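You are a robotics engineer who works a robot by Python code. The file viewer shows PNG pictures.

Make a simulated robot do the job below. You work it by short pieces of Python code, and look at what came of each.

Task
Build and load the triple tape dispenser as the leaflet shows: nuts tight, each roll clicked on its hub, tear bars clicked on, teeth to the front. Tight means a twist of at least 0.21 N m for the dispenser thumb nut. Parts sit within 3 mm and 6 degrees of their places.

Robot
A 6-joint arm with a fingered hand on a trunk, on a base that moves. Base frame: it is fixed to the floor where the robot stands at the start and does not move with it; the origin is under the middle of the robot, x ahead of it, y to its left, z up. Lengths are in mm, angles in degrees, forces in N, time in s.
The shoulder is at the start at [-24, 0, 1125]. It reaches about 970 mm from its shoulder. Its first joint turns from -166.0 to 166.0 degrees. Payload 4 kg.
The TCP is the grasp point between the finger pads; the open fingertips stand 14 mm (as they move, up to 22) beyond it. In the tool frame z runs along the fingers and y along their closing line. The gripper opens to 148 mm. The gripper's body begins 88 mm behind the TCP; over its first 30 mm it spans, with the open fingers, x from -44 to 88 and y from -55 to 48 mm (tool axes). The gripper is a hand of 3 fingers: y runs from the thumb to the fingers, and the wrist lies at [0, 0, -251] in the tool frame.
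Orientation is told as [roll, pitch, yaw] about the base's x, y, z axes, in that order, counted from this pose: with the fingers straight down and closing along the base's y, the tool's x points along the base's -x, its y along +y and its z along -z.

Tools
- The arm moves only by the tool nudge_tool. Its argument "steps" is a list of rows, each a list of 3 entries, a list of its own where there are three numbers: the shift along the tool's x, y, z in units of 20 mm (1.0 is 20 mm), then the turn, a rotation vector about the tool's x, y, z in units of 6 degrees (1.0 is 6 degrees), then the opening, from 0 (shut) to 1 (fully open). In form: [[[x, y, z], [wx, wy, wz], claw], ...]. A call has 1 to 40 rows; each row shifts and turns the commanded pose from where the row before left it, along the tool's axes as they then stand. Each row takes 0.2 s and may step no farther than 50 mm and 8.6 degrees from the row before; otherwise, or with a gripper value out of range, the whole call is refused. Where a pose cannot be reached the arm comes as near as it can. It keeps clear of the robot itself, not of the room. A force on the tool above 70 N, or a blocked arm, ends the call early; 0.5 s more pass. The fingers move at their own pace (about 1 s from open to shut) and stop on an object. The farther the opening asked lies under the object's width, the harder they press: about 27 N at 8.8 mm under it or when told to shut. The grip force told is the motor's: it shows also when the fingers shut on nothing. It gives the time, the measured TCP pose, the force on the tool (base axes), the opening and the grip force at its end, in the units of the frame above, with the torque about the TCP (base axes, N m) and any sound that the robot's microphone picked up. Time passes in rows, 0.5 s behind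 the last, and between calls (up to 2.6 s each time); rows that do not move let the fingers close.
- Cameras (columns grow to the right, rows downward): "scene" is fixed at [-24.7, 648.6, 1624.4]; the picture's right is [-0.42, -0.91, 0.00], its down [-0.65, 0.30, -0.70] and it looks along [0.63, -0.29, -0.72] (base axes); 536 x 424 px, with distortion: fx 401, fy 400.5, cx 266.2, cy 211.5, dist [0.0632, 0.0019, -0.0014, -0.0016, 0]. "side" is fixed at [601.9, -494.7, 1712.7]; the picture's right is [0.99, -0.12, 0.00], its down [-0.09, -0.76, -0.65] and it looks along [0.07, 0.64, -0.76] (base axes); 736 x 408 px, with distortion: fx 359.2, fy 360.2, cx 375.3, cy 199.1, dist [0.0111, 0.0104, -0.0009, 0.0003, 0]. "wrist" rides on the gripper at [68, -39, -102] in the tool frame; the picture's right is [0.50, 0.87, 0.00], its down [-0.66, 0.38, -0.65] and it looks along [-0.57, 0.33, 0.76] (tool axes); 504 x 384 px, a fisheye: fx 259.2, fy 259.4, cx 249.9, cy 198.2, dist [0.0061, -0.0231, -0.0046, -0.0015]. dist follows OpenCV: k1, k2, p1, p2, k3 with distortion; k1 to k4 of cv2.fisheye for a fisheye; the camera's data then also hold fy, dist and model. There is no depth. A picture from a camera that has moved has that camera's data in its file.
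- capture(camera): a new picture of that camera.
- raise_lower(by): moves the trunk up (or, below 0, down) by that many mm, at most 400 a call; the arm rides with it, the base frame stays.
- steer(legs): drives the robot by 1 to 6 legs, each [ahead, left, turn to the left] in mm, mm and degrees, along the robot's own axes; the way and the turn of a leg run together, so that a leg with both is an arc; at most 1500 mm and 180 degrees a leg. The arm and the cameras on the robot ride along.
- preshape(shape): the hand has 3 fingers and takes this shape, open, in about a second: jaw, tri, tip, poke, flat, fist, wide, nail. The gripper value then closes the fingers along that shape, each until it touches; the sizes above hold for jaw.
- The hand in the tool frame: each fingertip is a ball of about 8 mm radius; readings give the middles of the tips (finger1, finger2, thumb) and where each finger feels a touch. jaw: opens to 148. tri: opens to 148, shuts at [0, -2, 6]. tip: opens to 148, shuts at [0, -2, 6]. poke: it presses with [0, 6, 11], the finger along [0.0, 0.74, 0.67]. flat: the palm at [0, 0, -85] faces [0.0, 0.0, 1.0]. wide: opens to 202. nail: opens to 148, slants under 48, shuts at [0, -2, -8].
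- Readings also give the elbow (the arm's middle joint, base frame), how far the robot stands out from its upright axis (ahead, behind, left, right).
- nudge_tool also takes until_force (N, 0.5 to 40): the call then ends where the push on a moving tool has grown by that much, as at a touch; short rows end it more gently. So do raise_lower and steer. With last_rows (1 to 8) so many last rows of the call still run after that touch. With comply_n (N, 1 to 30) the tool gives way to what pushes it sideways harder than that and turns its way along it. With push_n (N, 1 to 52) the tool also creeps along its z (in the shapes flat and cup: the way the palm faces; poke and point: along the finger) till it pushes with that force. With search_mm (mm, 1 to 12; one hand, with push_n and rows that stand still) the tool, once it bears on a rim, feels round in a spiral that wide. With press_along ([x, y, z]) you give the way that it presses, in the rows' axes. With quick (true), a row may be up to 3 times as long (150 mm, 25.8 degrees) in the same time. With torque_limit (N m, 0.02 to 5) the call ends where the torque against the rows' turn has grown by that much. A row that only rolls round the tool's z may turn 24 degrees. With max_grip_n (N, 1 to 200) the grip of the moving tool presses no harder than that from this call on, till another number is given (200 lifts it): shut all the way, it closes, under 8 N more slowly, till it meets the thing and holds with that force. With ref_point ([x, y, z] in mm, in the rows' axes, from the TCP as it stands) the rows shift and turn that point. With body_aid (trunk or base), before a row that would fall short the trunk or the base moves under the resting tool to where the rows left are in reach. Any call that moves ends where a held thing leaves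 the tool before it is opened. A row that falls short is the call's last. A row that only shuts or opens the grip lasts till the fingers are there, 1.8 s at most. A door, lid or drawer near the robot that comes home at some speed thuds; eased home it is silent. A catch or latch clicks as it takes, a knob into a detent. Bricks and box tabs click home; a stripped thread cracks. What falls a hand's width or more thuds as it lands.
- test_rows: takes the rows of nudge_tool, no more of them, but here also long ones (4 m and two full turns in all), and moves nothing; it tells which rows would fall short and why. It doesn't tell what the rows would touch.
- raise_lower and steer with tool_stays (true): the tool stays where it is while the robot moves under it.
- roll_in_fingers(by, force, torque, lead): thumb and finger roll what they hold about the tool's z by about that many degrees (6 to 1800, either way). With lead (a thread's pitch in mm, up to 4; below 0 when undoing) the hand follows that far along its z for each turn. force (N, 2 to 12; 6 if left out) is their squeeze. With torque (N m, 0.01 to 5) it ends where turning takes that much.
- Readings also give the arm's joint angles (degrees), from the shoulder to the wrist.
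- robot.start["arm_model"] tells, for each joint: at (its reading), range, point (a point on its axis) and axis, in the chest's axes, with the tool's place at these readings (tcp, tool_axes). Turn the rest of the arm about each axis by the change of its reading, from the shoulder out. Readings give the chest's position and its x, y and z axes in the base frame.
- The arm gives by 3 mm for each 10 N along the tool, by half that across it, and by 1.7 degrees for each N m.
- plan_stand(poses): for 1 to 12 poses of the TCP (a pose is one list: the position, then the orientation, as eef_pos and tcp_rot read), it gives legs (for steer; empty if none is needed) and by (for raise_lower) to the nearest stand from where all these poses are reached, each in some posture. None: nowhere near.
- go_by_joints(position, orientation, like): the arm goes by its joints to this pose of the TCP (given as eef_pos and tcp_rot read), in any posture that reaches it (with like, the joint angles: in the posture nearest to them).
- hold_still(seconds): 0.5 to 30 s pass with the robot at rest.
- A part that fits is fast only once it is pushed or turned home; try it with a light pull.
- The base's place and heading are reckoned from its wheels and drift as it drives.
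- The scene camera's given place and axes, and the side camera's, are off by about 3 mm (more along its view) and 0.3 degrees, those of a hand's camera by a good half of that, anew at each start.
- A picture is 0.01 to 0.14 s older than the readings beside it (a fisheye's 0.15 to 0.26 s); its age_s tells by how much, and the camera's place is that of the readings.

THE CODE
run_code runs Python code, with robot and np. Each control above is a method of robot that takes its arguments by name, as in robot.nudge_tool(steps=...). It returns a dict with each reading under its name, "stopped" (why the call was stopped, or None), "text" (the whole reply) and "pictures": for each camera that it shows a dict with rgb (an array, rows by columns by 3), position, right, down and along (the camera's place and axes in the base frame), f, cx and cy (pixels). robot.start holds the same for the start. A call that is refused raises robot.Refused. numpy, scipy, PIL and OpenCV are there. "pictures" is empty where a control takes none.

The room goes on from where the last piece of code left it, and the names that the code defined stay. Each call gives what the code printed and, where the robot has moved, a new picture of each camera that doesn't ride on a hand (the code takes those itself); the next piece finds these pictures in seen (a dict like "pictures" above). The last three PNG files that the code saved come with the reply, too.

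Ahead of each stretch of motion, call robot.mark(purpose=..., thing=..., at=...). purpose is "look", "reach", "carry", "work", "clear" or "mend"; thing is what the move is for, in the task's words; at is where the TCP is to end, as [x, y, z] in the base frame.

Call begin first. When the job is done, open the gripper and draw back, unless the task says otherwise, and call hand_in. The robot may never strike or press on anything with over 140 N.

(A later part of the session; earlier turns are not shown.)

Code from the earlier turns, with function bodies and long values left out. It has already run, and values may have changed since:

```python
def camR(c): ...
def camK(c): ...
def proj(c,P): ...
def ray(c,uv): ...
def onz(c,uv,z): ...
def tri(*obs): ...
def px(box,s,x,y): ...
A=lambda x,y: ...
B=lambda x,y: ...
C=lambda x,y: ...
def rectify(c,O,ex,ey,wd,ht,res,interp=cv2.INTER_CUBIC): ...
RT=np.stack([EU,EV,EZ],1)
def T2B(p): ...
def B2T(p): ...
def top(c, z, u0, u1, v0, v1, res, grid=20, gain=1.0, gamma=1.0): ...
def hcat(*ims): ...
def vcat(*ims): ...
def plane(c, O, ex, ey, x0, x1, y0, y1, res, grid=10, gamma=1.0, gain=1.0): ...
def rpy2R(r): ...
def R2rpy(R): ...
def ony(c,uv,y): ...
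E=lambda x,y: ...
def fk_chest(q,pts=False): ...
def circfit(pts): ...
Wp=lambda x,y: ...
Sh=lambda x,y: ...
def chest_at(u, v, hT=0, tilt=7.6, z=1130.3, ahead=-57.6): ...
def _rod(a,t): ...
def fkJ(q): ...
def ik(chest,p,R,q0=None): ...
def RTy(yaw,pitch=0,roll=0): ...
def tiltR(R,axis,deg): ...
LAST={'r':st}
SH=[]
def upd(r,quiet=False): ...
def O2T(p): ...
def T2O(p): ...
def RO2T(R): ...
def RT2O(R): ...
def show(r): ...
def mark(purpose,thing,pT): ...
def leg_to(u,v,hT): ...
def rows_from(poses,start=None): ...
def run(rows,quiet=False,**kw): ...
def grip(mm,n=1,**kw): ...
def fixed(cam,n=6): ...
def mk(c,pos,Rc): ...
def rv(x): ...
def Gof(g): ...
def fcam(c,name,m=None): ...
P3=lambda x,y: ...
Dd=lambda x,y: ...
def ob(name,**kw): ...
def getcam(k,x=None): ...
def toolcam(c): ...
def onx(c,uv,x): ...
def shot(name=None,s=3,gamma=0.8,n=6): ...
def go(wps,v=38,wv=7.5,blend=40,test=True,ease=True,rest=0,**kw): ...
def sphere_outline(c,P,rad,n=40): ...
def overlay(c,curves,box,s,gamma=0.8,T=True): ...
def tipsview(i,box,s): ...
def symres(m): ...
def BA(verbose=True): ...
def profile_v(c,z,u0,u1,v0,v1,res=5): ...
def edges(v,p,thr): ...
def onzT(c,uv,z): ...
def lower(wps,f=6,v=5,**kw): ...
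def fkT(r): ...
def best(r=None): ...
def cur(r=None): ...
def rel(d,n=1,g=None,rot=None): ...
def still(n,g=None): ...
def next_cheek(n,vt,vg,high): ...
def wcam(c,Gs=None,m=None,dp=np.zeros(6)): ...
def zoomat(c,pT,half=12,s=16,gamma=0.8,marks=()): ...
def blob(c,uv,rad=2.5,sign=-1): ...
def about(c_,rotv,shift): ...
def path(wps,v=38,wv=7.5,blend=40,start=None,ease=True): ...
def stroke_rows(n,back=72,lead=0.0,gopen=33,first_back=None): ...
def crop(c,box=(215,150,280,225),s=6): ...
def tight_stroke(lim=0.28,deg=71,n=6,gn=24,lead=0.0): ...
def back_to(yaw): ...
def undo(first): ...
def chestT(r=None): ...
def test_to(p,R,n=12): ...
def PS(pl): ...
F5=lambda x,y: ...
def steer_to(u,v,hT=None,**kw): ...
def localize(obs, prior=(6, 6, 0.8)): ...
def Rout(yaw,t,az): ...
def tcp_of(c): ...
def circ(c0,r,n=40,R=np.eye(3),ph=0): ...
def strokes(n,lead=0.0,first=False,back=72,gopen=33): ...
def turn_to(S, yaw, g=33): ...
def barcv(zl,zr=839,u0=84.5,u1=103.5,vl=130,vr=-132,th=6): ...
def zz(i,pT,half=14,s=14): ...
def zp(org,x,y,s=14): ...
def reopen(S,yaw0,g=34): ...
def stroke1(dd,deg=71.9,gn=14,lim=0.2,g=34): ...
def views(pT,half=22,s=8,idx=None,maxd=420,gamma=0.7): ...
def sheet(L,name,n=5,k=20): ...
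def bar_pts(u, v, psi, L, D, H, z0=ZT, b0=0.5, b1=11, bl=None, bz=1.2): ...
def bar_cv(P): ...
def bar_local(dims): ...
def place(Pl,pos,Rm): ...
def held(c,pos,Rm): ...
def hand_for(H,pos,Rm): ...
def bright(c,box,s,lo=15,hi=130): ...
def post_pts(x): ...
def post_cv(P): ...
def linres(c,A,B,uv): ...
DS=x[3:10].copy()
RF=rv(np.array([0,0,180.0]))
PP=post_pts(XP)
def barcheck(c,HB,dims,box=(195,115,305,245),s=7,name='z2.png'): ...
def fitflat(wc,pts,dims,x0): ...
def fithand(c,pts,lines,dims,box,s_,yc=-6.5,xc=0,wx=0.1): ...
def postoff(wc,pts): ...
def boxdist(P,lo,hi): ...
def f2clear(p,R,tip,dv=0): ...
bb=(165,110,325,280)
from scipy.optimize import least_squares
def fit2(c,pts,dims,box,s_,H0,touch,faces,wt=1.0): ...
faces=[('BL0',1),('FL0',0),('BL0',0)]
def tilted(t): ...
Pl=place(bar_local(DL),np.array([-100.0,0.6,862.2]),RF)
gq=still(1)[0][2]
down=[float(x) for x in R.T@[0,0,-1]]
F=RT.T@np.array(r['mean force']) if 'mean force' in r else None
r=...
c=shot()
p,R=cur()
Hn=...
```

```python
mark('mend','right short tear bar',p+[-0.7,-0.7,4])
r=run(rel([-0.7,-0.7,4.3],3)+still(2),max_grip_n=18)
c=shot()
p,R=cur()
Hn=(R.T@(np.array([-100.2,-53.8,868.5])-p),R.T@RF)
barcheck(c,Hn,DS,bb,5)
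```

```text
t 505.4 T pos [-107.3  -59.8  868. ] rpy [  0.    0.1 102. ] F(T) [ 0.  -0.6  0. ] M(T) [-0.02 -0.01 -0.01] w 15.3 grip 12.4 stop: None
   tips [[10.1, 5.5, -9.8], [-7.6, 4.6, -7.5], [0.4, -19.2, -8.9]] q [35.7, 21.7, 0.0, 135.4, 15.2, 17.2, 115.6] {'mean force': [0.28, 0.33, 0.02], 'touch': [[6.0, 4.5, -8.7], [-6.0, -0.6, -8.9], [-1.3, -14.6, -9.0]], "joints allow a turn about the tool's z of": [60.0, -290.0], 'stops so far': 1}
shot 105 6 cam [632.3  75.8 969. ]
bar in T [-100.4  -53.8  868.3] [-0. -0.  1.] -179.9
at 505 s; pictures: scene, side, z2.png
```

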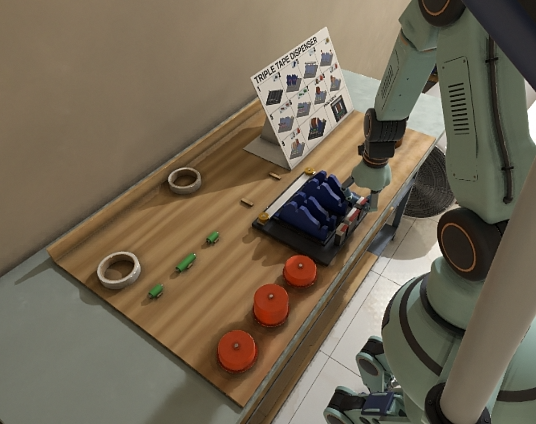

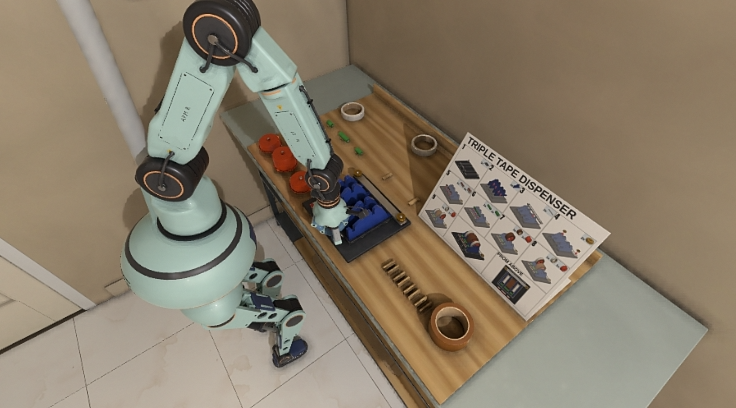

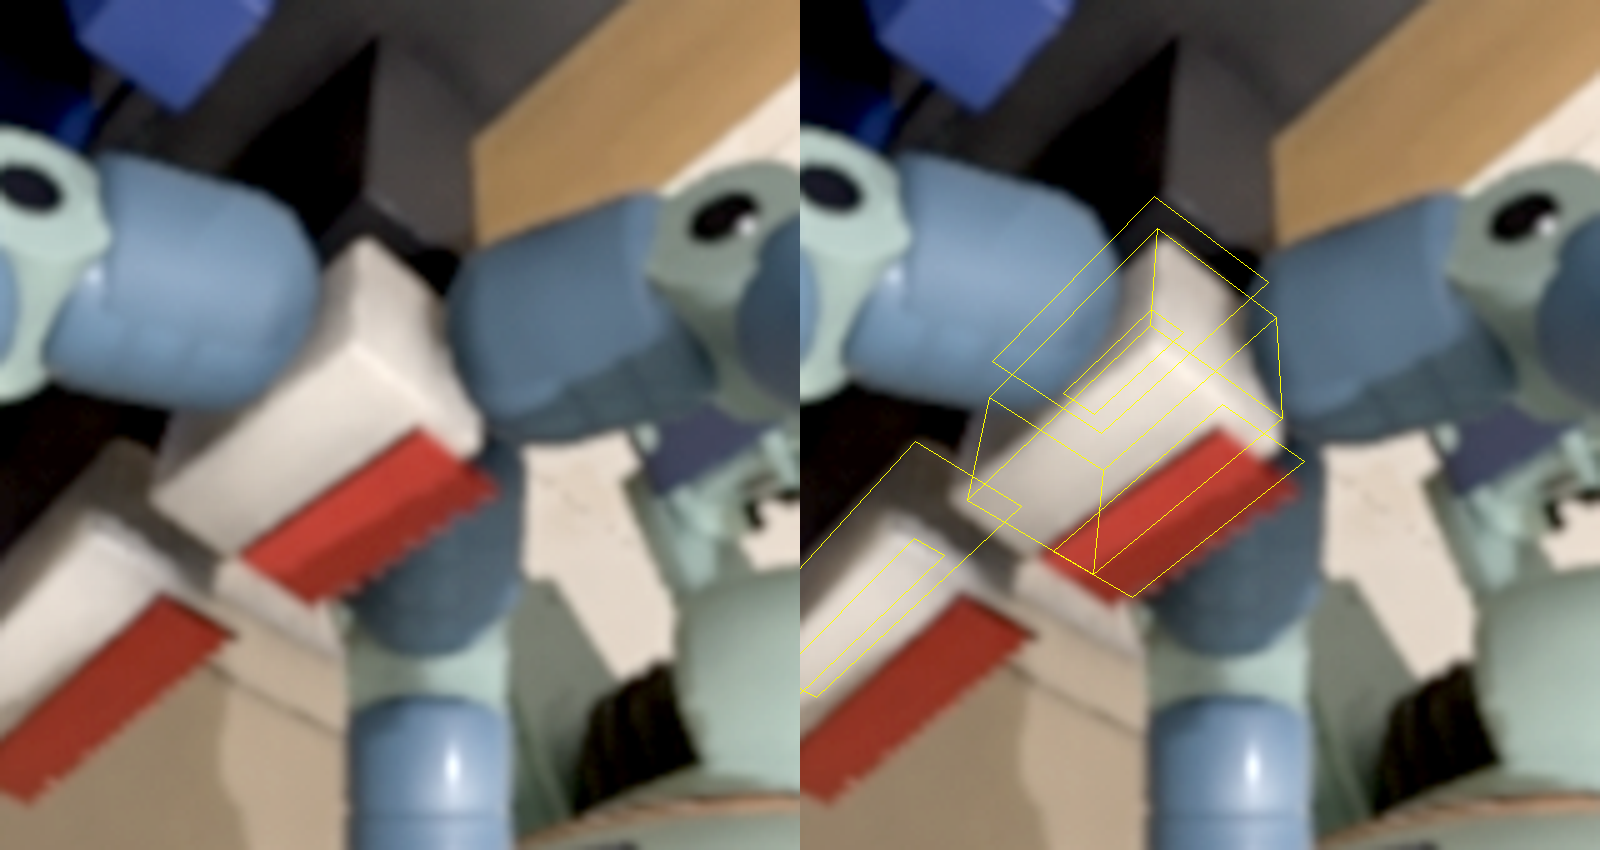

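```python
pts=[('BL0',364,235),('BL1',354,345),('bBL',420,426),('bFL',500,491),('bFR',313,608),('bBR',239,557),('BR1',149,495)]
for wt in [0.01,0.7]:
    H5=fit2(c,pts,DS,bb,5,Hn,LAST['r']['touch'],faces,wt); print(p+R@H5[0],R2rpy(R@H5[1]))
wc=wcam(c)
for k,xy in [('bBL',(164,594)),('bFL',(236,635))]:
    print(k,Pl[k].round(1),onzT(wc,px(bb,5,*xy),Pl[k][2]).round(1))
print(onzT(wc,px(bb,5,364,196),862.2).round(1),PP['rBR'])
# same fit on earlier pictures where the bar was surely on the tenon
for i,pp in [(102,[('BL0',368,206),('BL1',367,303),('bBL',434,384),('bFL',516,446),('bFR',340,584),('bBR',263,530),('BR1',171,477)]),(103,[('BL0',367,233),('BL1',366,338),('bBL',436,421),('bFL',518,482),('bFR',335,615),('bBR',257,567),('BR1',163,509)]),(104,[('BL0',364,227),('BL1',358,330),('bBL',428,412),('bFL',510,476),('bFR',333,607),('bBR',255,557),('BR1',162,502)])]:
    ci=SH[i]; pi,Ri=tcp_of(ci)
    Hi=fit2(ci,pp,DS,bb,5,Hn,[[0,0,0]]*3,faces,0.001); print(i,pi.round(1),pi+Ri@Hi[0],R2rpy(Ri@Hi[1]))
print(tcp_of(c)[0])
```

```text
[-2.6 -9.2 -3.7 -0.7  3.5  3.8] [ 0.5  0.  -0.3 -0.4  0.2  0.4 -0.  -0.3 -0.  -0.3 -0.7 -0.2  0.4  0.8 -0.   0.   0. ]
[-98.82 -55.42 871.7 ] [176.43  -0.18  -3.83]
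[-3.7 -8.7 -2.5 -1.   2.7  4.1] [ 0.5  0.7 -0.2 -0.4  0.1  0.3 -0.4 -0.5 -0.1 -0.3 -0.5 -0.3  0.8  0.7 -0.2  0.7  0.9]
[-99.53 -54.45 870.59] [177.14   0.29  -4.06]
bBL [-101.8  -23.5  878.9] [-102.4  -24.5  878.9]
bFL [-111.5  -23.5  878.9] [-112.   -24.4  878.9]
[-93.1 -67.5 862.2] [-92.48 -66.84 862.19]
[-1.8 -8.5 -0.5 -0.2  0.3  1. ] [ 0.6  0.2 -0.6 -0.1  0.4  0.1  0.2 -0.4 -0.3 -0.6 -0.7  0.5  0.4  0.4 -0.   0.   0. ]
102 [-107.1  -58.9  865.7] [-99.11 -55.36 866.22] [179.78   0.23  -0.94]
[-1.9 -8.7 -4.8  0.6  0.8  1.7] [ 0.5  0.1 -0.4 -0.   0.2  0.   0.2 -0.3 -0.2 -0.2 -0.7 -0.2  0.4  0.6 -0.   0.   0. ]
103 [-107.   -59.3  859.8] [-98.97 -55.69 864.59] [179.38  -1.19  -1.65]
[-2.2 -8.6 -3.5 -0.7  1.3  0.8] [ 0.4  0.2 -0.5  0.   0.2  0.3  0.4 -0.6 -0.2 -0.2 -0.7  0.1  0.4  0.2 -0.   0.   0. ]
104 [-107.4  -59.2  863. ] [-99.47 -55.21 866.48] [178.7    0.26  -0.67]
[-107.5   -59.84  867.79]
at 505 s; pictures: none, as the robot has not moved
```

```python
H=H5
p,R=cur()
down=[float(x) for x in R.T@[0,0,-1]]
d=R.T@np.array([-0.2,0,0])/20/2; w=R.T@np.array([1.5,0,2.5])/6/2
rows=[[list(map(float,d)),list(map(float,w)),gq] for i in range(2)]+still(7)
mark('work','right short tear bar',p-[0,0,7])
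r=run(rows,push_n=3,press_along=down,ref_point=[float(x) for x in H[0]])
c=shot()
p,R=cur(); print(p+R@H[0])
barcheck(c,H,DS,bb,5)
```

```text
t 507.4 T pos [-108.8  -59.6  866.4] rpy [ -0.2  -1.4 104.6] F(T) [ 0.7 -1.1  2.8] M(T) [-0.04 -0.01 -0.02] w 14.9 grip 18.4 stop: None
   tips [[9.9, 5.2, -10.4], [-7.6, 4.6, -7.5], [0.4, -19.2, -8.9]] q [36.5, 22.4, 0.0, 134.7, 17.7, 18.6, 109.8] {'mean force': [1.09, -0.53, 1.97], 'touch': [[4.9, 2.4, -10.4], [-7.0, -0.2, -9.6], [-2.0, -14.8, -8.6]], "joints allow a turn about the tool's z of": [60.0, -280.0], 'stops so far': 1}
shot 106 6 cam [635.3  76.5 965.7]
[-101.25  -53.89  869.03]
bar in T [-101.   -54.1  868.8] [0.01 0.02 1.  ] 178.6
at 507 s; pictures: scene, side, z2.png
```

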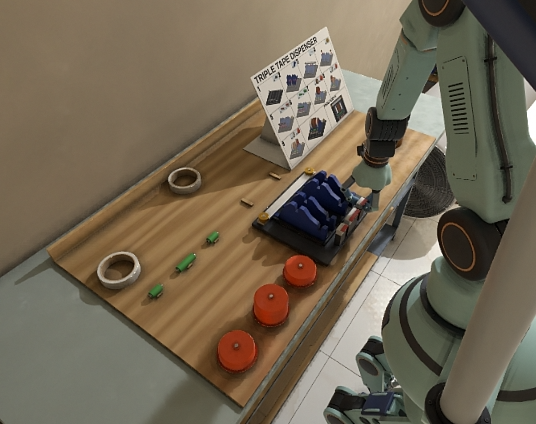

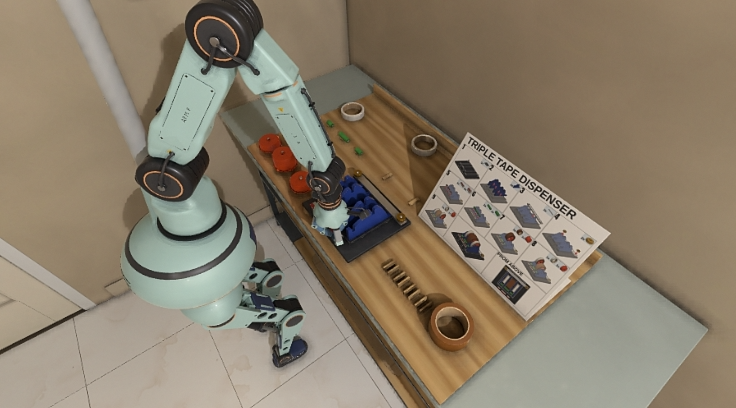

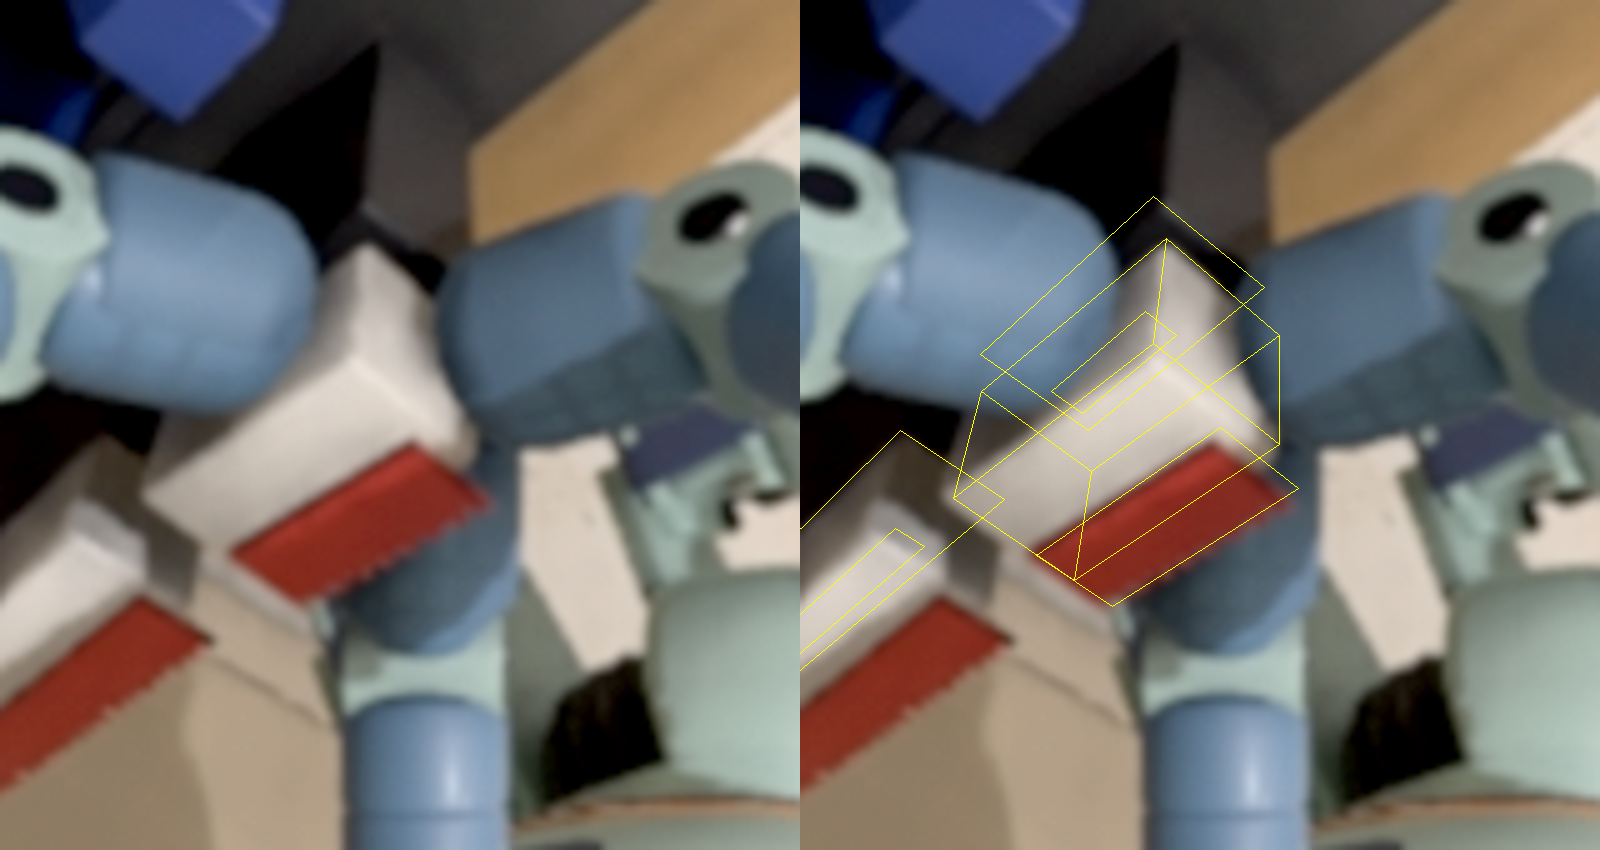

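```python
pts=[('BL0',364,241),('BL1',354,359),('bBL',415,441),('bFL',494,505),('bFR',301,607),('bBR',230,553),('BR1',140,494)]
for wt in [0.001,0.7]:
    H5=fit2(c,pts,DS,bb,5,H,LAST['r']['touch'],faces,wt); print(p+R@H5[0],R2rpy(R@H5[1]))
wc=wcam(c)
for k,xy in [('bBL',(144,597)),('bFL',(213,640))]:
    print(k,Pl[k].round(1),onzT(wc,px(bb,5,*xy),Pl[k][2]).round(1))
print(onzT(wc,px(bb,5,363,204),862.2).round(1),PP['rBR'])
for i,q,q2 in [(102,(164,606),(239,650)),(103,(156,646),(232,690)),(104,(162,625),(237,666))]:
    w_=wcam(SH[i]); print(i,onzT(w_,px(bb,5,*q),878.9).round(1),onzT(w_,px(bb,5,*q2),878.9).round(1))
```

```text
[-2.3 -9.8 -4.2  1.3  3.8  1.9] [ 0.7 -0.1 -0.5 -0.2  0.4  0.3 -0.2 -0.5 -0.  -0.5 -0.9  0.4  0.6  0.6 -0.   0.   0. ]
[-99.85 -54.98 870.64] [175.41  -1.76  -3.38]
[-4.1 -9.  -2.3  1.   2.5  2.4] [ 0.7  1.  -0.2 -0.2  0.2  0.1 -0.8 -0.7 -0.2 -0.5 -0.6  0.3  1.2  0.5 -0.4  1.1  0.9]
[-101.05  -53.36  868.83] [176.56  -1.14  -3.85]
bBL [-101.8  -23.5  878.9] [-103.3  -23.4  878.9]
bFL [-111.5  -23.5  878.9] [-112.8  -23.1  878.9]
[-93.7 -66.8 862.2] [-92.48 -66.84 862.19]
102 [-101.9  -24.   878.9] [-112.   -23.5  878.9]
103 [-101.7  -24.9  878.9] [-111.6  -24.5  878.9]
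104 [-102.5  -24.5  878.9] [-112.2  -24.5  878.9]
at 507 s; pictures: none, as the robot has not moved
```

```python
H=H5
p,R=cur()
down=[float(x) for x in R.T@[0,0,-1]]
d=R.T@np.array([0.2,-0.3,0])/20/3; w=R.T@np.array([4,1,2.0])/6/3
rows=[[list(map(float,d)),list(map(float,w)),gq] for i in range(3)]+still(7)
r=run(rows,push_n=3.5,press_along=down,ref_point=[float(x) for x in H[0]],max_grip_n=11)
c=shot()
p,R=cur(); print(p+R@H[0])
barcheck(c,H,DS,bb,5)
```

```text
t 509.6 T pos [-108.   -60.1  861.2] rpy [ -0.4  -5.5 106.6] F(T) [ 0.2 -1.6  1.8] M(T) [-0.03 -0.02 -0.01] w 15.4 grip 10.9 stop: None
   tips [[10.1, 6.0, -9.0], [-9.5, 5.5, -8.9], [0.4, -19.2, -8.9]] q [38.1, 24.5, 0.0, 131.9, 20.5, 23.4, 103.9] {'mean force': [0.64, -0.39, 1.87], 'touch': [[4.5, 3.2, -7.5], [-7.4, 0.6, -9.0], [-1.5, -15.4, -9.0]], "joints allow a turn about the tool's z of": [70.0, -270.0], 'stops so far': 1}
shot 107 6 cam [640.6  74.4 956.7]
[-100.47  -53.77  864.02]
bar in T [-100.5  -53.8  864.1] [-0.   -0.01  1.  ] 178.0
at 510 s; pictures: scene, side, z2.png
```

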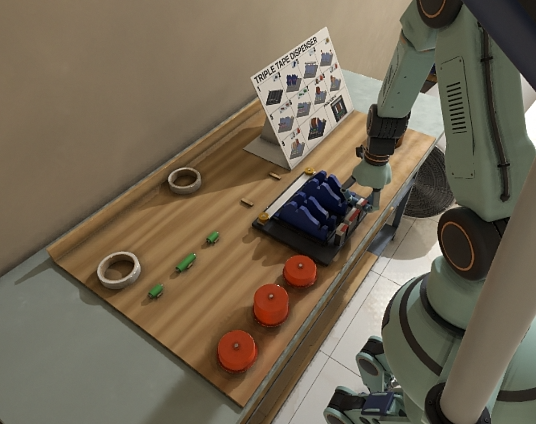

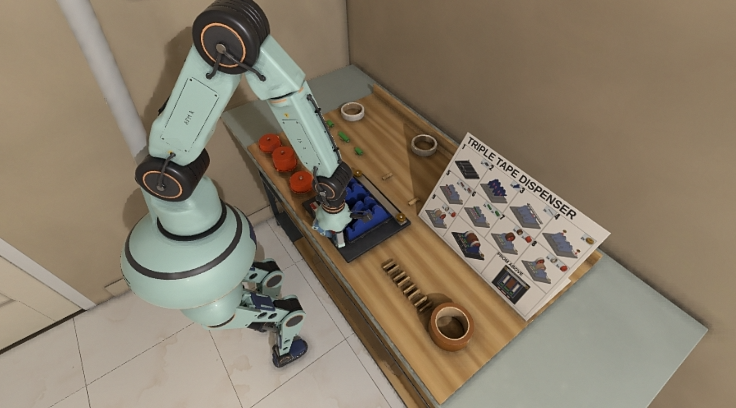

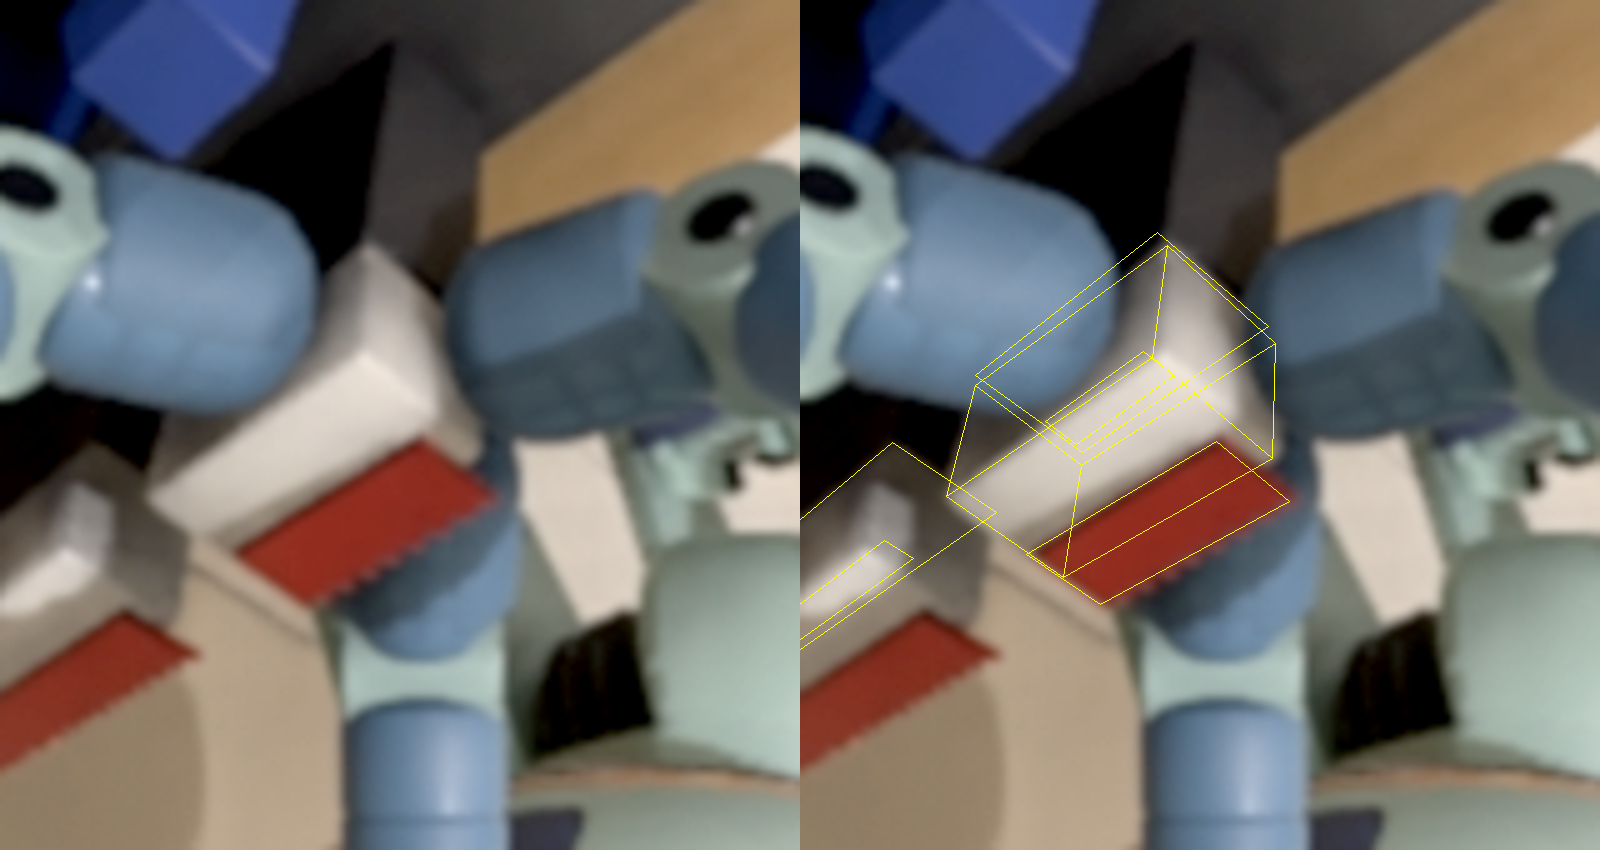

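```python
p,R=cur()
down=[float(x) for x in R.T@[0,0,-1]]
r=run(still(10),push_n=18,press_along=down,max_grip_n=18)
c=shot()
p,R=cur(); print(p+R@H[0])
Hn=(R.T@(np.array([-100.2,-53.8,862.2])-p),R.T@RF)
barcheck(c,Hn,DS,bb,5)
```

```text
t 511.9 T pos [-107.4  -60.3  859. ] rpy [ -0.7  -5.3 106.6] F(T) [ 1.8 -0.8 18.5] M(T) [ 0.02 -0.11  0.02] w 17.8 grip 17.9 stop: None
   tips [[9.2, 5.6, -10.4], [-7.4, 5.8, -10.6], [0.0, -19.0, -11.8]] q [38.1, 24.9, 0.0, 131.9, 21.5, 22.8, 102.9] {'mean force': [2.41, 0.14, 15.28], 'touch': [[5.2, 3.2, -10.5], [-4.6, 0.9, -8.7], [-0.7, -13.9, -7.4]], "joints allow a turn about the tool's z of": [70.0, -270.0], 'stops so far': 1}
shot 108 6 cam [640.8  75.3 955.3]
[-99.88 -54.03 861.83]
bar in T [-100.1  -53.6  862.4] [-0.  0.  1.] 180.0
at 512 s; pictures: scene, side, z2.png
```

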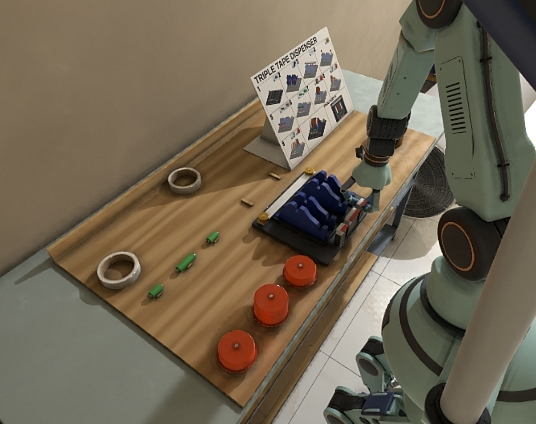

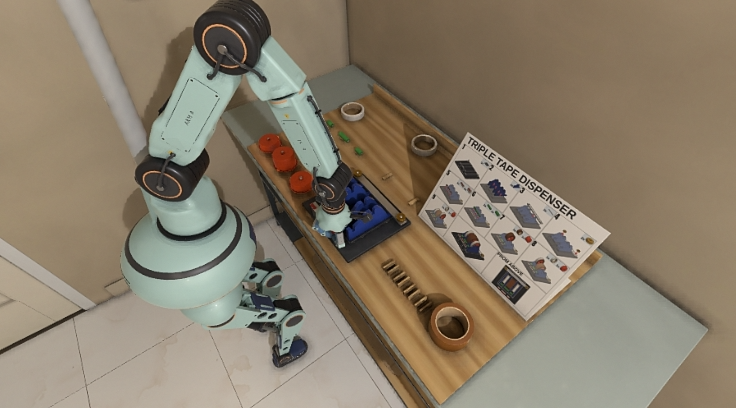

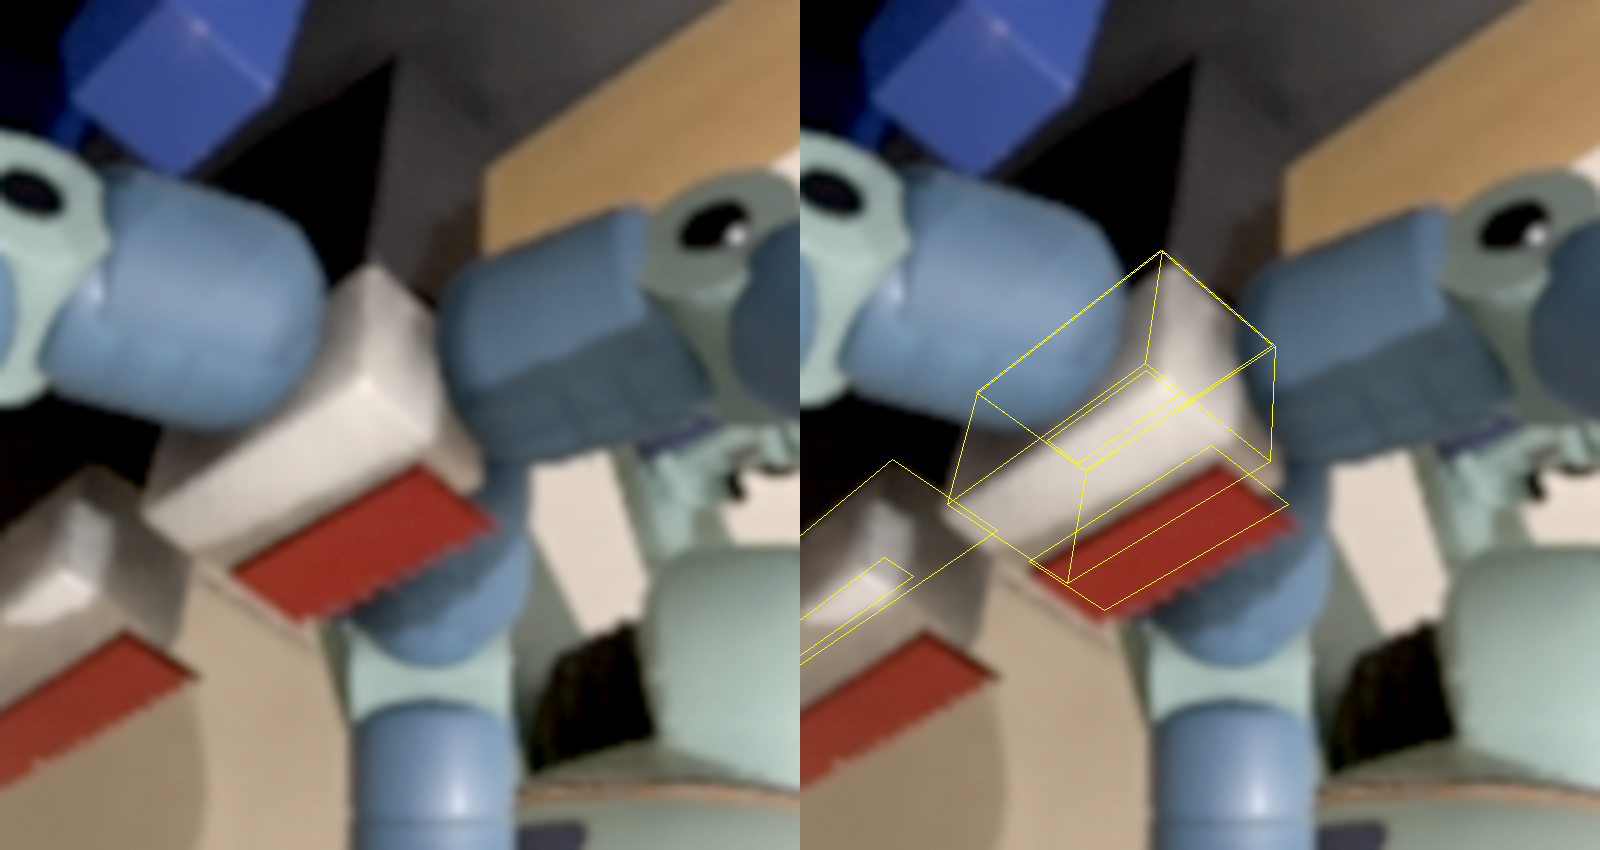

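```python
def relfit(i,pp,q,q2):
    ci=SH[i]; pi,Ri=tcp_of(ci); w_=wcam(ci)
    off=(onzT(w_,px(bb,5,*q),878.9)-Pl['bBL']+onzT(w_,px(bb,5,*q2),878.9)-Pl['bFL'])/2
    Pl0=bar_local(DS)
    def f(x):
        Pb=place(Pl0,np.array([-100+off[0]+x[4],-53.4+off[1]+x[5],x[0]]),rv(x[1:4])@RF)
        return np.r_[np.concatenate([proj(w_,T2B(Pb[k]))-px(bb,5,a,b) for k,a,b in pp]),x[4:6]*3]
    s=least_squares(f,[863,0,0,0,0,0]); print(i,off.round(1),s.x.round(2),np.abs(s.fun).max().round(1))
relfit(102,[('BL0',368,206),('BL1',367,303),('bBL',434,384),('bFL',516,446),('bFR',340,584),('bBR',263,530),('BR1',171,477)],(164,606),(239,650))
relfit(103,[('BL0',367,233),('BL1',366,338),('bBL',436,421),('bFL',518,482),('bFR',335,615),('bBR',257,567),('BR1',163,509)],(156,646),(232,690))
relfit(104,[('BL0',364,227),('BL1',358,330),('bBL',428,412),('bFL',510,476),('bFR',333,607),('bBR',255,557),('BR1',162,502)],(162,625),(237,666))
relfit(107,[('BL0',368,243),('BL1',363,358),('bBL',423,437),('bFL',501,497),('bFR',306,608),('bBR',234,554),('BR1',146,496)],(128,611),(202,656))
relfit(108,[('BL0',373,261),('BL1',366,385),('bBL',421,462),('bFL',499,525),('bFR',300,625),('bBR',231,572),('BR1',141,513)],(125,631),(201,679))
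```

```text
102 [-0.3 -0.3 -0. ] [864.42   1.29   0.94  -1.37   0.09  -0.09] 1.3
103 [ 0.  -1.2 -0. ] [863.39   0.19  -0.26  -1.77   0.13  -0.02] 0.9
104 [-0.7 -1.  -0. ] [865.41  -0.81   1.69  -0.51   0.22   0.04] 1.0
107 [-0.9 -0.5 -0. ] [863.96   1.93  -0.51  -2.21   0.16   0.03] 1.1
108 [-1.   0.1 -0. ] [863.39   1.03  -0.75  -3.58   0.19  -0.01] 1.5
at 512 s; pictures: none, as the robot has not moved
```

```python
p0,R=cur()
r=run(rel([-0.4,0,7.0],4)+still(2),max_grip_n=11)
r=run(rel([0,0,1.5],2)+still(2))
c=shot(); p,R=cur()
Hn=(R.T@(np.array([-100.2,-53.8,862.2])-p),R.T@RF)
barcheck(c,Hn,DS,bb,5)
```

```text
t 513.4 T pos [-107.5  -60.1  860. ] rpy [ -0.5  -5.3 106.5] F(T) [ 2.  -4.1  3.4] M(T) [ 0.03 -0.01 -0.02] w 16.2 grip 11.0 stop: None
   tips [[8.8, 6.1, -10.2], [-7.8, 6.0, -10.0], [-0.2, -20.5, -10.7]] q [38.1, 24.5, 0.0, 132.0, 20.9, 23.1, 103.6] {'mean force': [4.31, -1.45, 3.35], 'touch': [[4.6, 3.9, -8.9], [-5.8, -0.3, -9.2], [-1.2, -15.3, -7.9]], "joints allow a turn about the tool's z of": [70.0, -270.0], 'stops so far': 1}
t 514.3 T pos [-107.4  -59.6  860. ] rpy [ -0.5  -5.3 106.5] F(T) [ 2.  -3.3  0.3] M(T) [ 0.03 -0.01 -0.01] w 15.7 grip 10.6 stop: None
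   tips [[8.8, 6.1, -10.2], [-7.7, 6.3, -8.9], [0.2, -20.2, -8.9]] q [38.0, 24.5, 0.0, 132.0, 20.8, 23.2, 103.7] {'mean force': [4.39, -1.93, 0.37], 'touch': [[5.1, 4.8, -10.2], [-5.7, 0.0, -8.4], [-2.1, -14.7, -8.7]], "joints allow a turn about the tool's z of": [70.0, -270.0], 'stops so far': 1}
shot 109 6 cam [640.4  74.7 956.8]
bar in T [-100.3  -53.8  862.6] [-0. -0.  1.] 180.0
at 514 s; pictures: scene, side, z2.png
```

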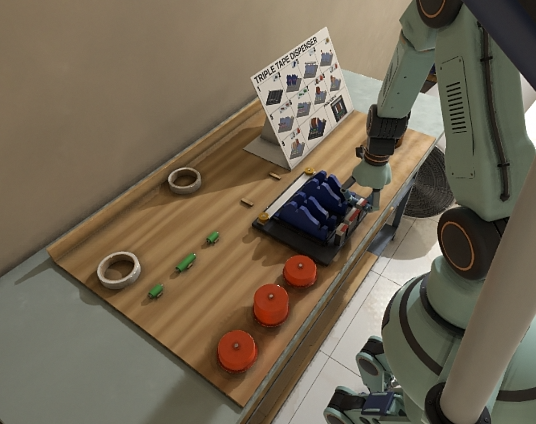

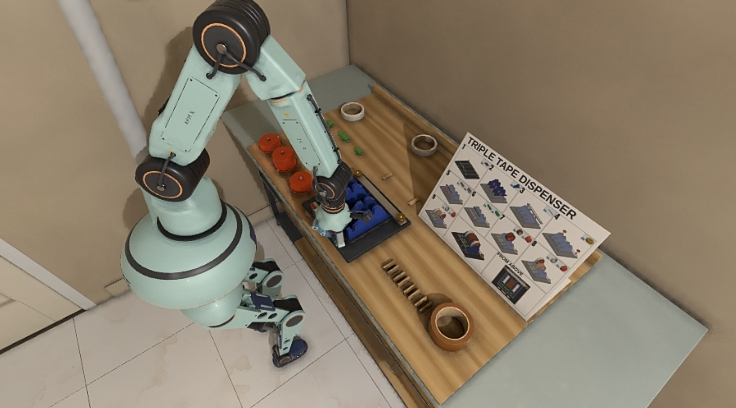

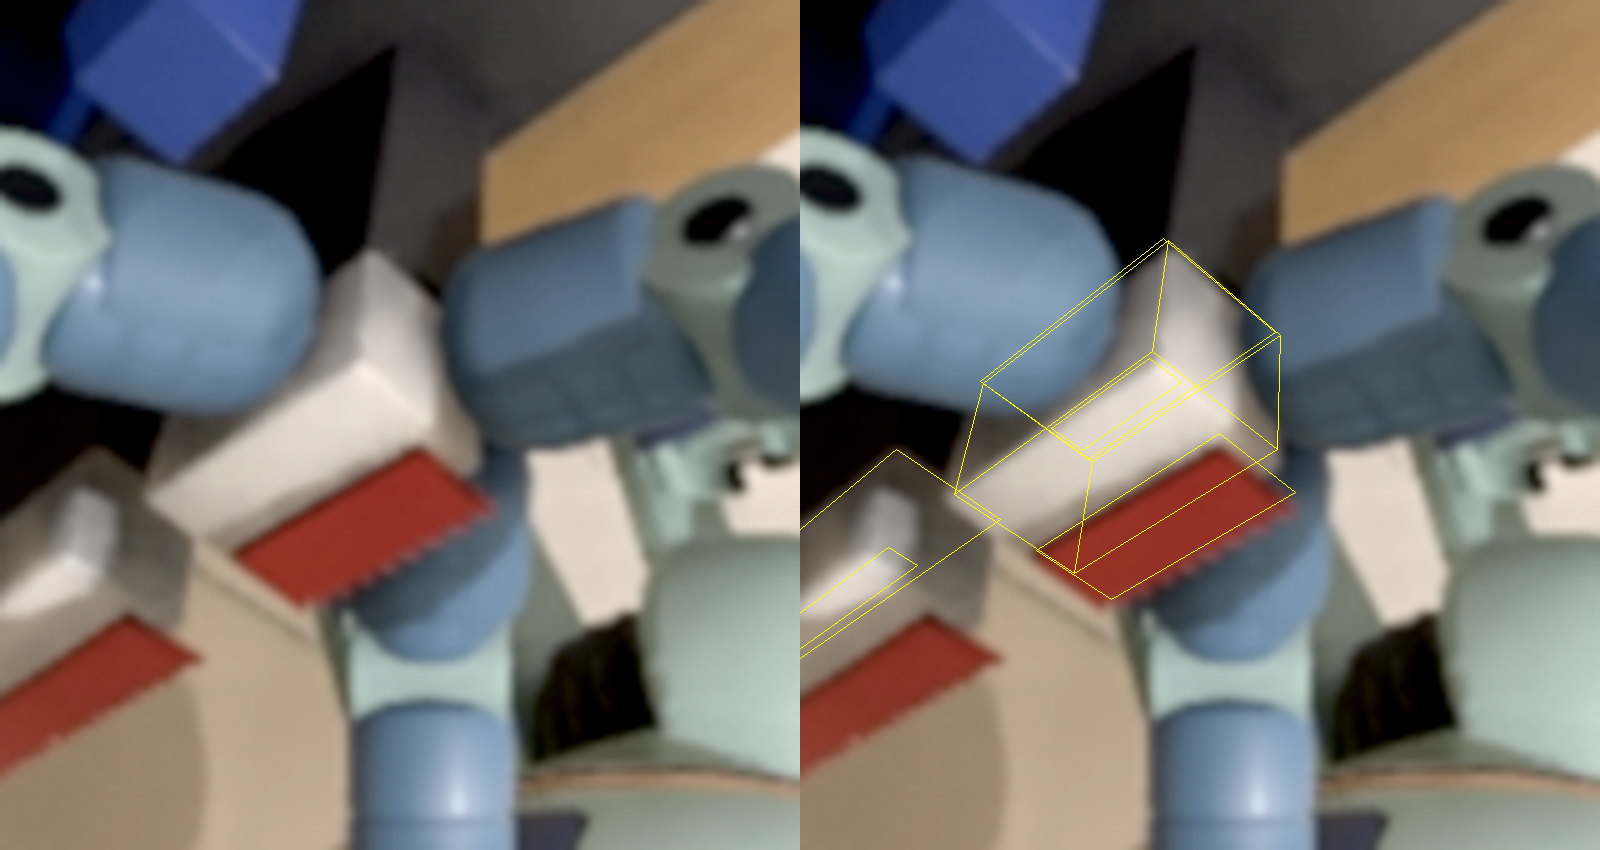

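```python
r=run(rel([0.8,-1.0,1.5],2)+still(3))
print(RT.T@np.array(r['mean force']))
c=shot(); p,R=cur()
Hn=(R.T@(np.array([-100.2,-53.8,862.2])-p),R.T@RF)
barcheck(c,Hn,DS,bb,5)
```

```text
t 515.4 T pos [-106.9  -60.   861.6] rpy [ -0.4  -5.4 106.5] F(T) [ 0.8 -0.4 -0.4] M(T) [-0.01  0.02  0.01] w 15.0 grip 8.1 stop: None
   tips [[8.8, 6.1, -10.2], [-7.7, 6.3, -8.9], [0.2, -20.2, -8.9]] q [38.1, 24.3, 0.0, 131.8, 20.4, 23.6, 104.0] {'mean force': [1.13, 0.18, -0.63], 'touch': [[4.3, 4.3, -9.0], [-6.0, 0.4, -8.8], [-2.4, -15.1, -7.7]], "joints allow a turn about the tool's z of": [70.0, -270.0], 'stops so far': 1}
[ 1.07 -0.4  -0.63]
shot 110 6 cam [641.2  74.6 958.8]
bar in T [-100.3  -53.8  862.7] [ 0. -0.  1.] 180.0
at 515 s; pictures: scene, side, z2.png
```

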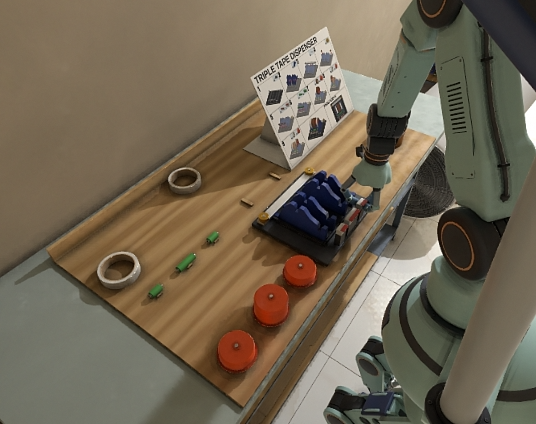

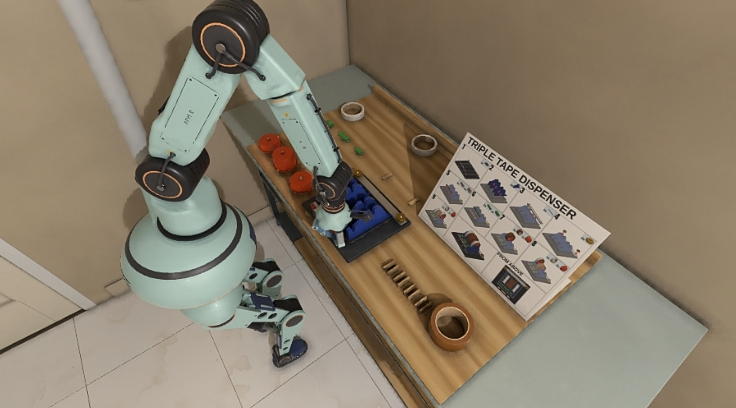

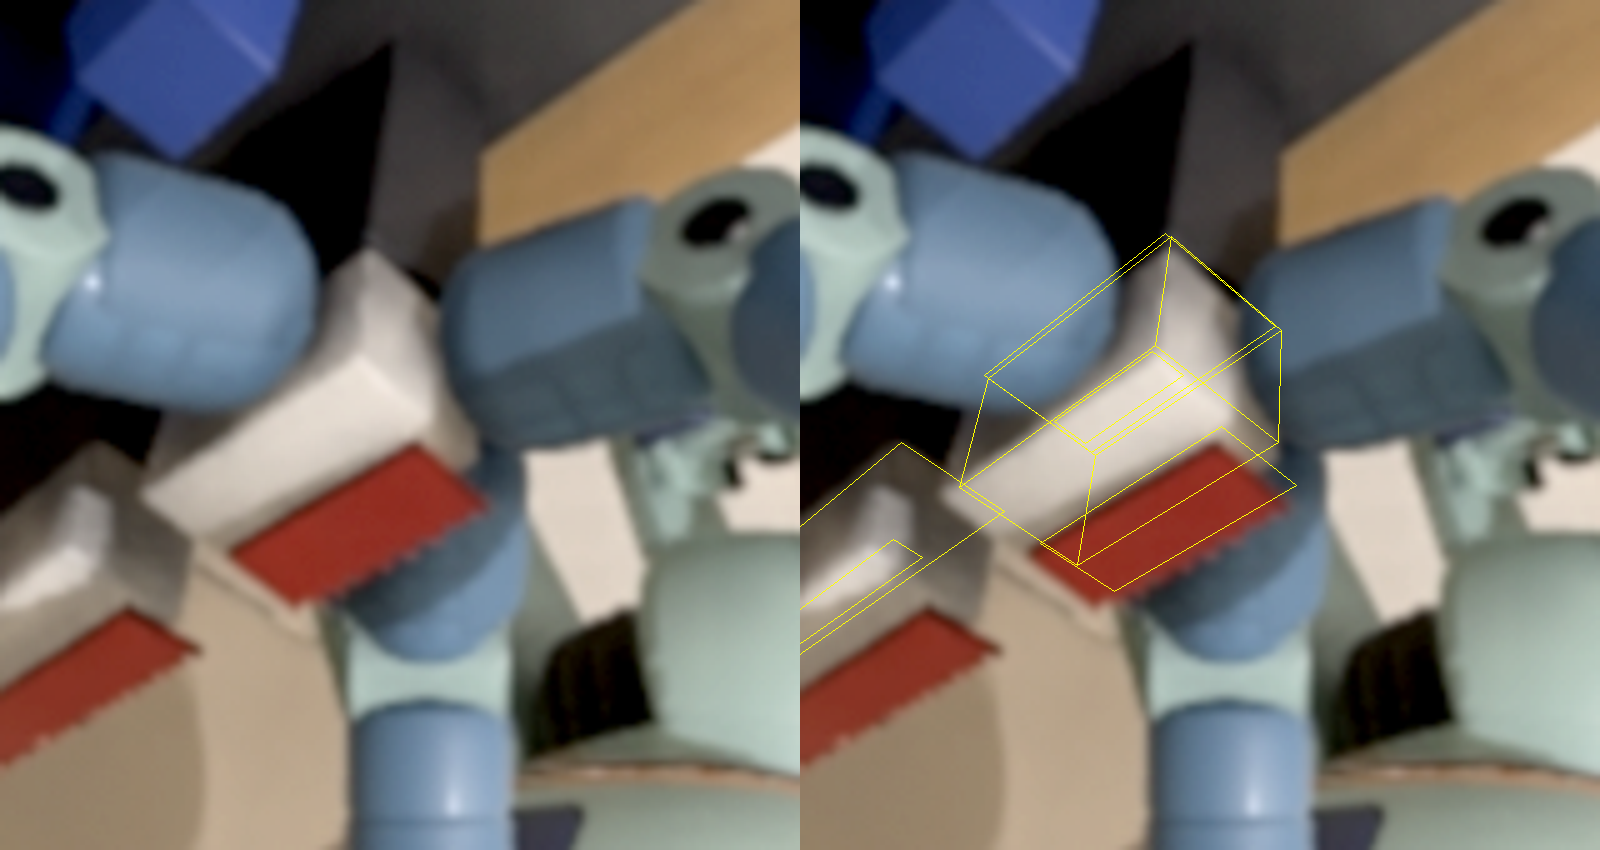

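```python
Rt=RTy(90,0,0)
pt=np.array([-100.3-10,-53.8,862.6])
for tip,dip in [([-21,12,-8.5],[-42,24,-16]),([-9.5,5.5,-8.5],[-32,18.5,-16])]:
    print(min(boxdist(q,np.array([-112,-25,860]),np.array([-92,25,879])) for q in np.linspace(pt+Rt@tip,pt+Rt@dip,8)))
print(pt+Rt@[0,-24.5,-8.5],pt+Rt@[0,-32,-8.5], pt+Rt@[0,-56,-16])
```

```text
12.920139318134302
12.94570293532937
[-85.8 -53.8 871.1] [-78.3 -53.8 871.1] [-54.3 -53.8 878.6]
at 515 s; pictures: none, as the robot has not moved
```

```python
mark('mend','right short tear bar',pt)
r=run(rel([0,0,-0.8],1,g=42)+still(2,42),quiet=True)
r=go([(pt,Rt,42)],v=3,wv=5,rest=2)
p,R=cur()
e=pt-p
r=run((rel(e,1) if np.linalg.norm(e)>0.9 else [])+still(1,0)+still(3,0),max_grip_n=7)
c=shot(); p,R=cur()
Hn=(R.T@(np.array([-100.2,-53.8,863.2])-p),R.T@RF)
barcheck(c,Hn,DS,bb,5)
```

```text
t 518.3 T pos [-110.1  -54.2  862.4] rpy [-0.1 -0.2 90.1] F(T) [-0.2 -0.1  0.3] M(T) [-0.02  0.01 -0.02] w 41.1 grip 0.1 stop: None
   tips [[25.3, 14.0, -8.0], [-24.4, 13.9, -8.8], [0.2, -28.9, -8.7]] q [35.3, 22.0, 0.0, 136.4, 16.7, 15.9, 126.4] {'mean force': [0.36, -0.16, 0.31], "joints allow a turn about the tool's z of": [40.0, -300.0], 'stops so far': 1}
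t 524.1 T pos [-111.8  -54.1  863.3] rpy [-0.1 -0.2 90.2] F(T) [-3.9  0.4 -0.7] M(T) [ 0.02 -0.01  0.01] w 25.6 grip 6.9 stop: None
   tips [[7.5, 3.5, -8.5], [-7.3, 3.3, -9.7], [0.5, -28.1, -7.6]] q [35.4, 22.0, 0.0, 136.6, 16.9, 15.8, 126.0] {'mean force': [-2.48, -1.37, -0.19], 'touch': [None, [-2.1, 0.4, -4.8], None], "joints allow a turn about the tool's z of": [40.0, -300.0], 'stops so far': 1}
shot 111 6 cam [618.8  64.  965.1]
bar in T [-100.3  -53.6  863.2] [-0.  0.  1.] 179.9
at 526 s; pictures: scene, side, z2.png
```

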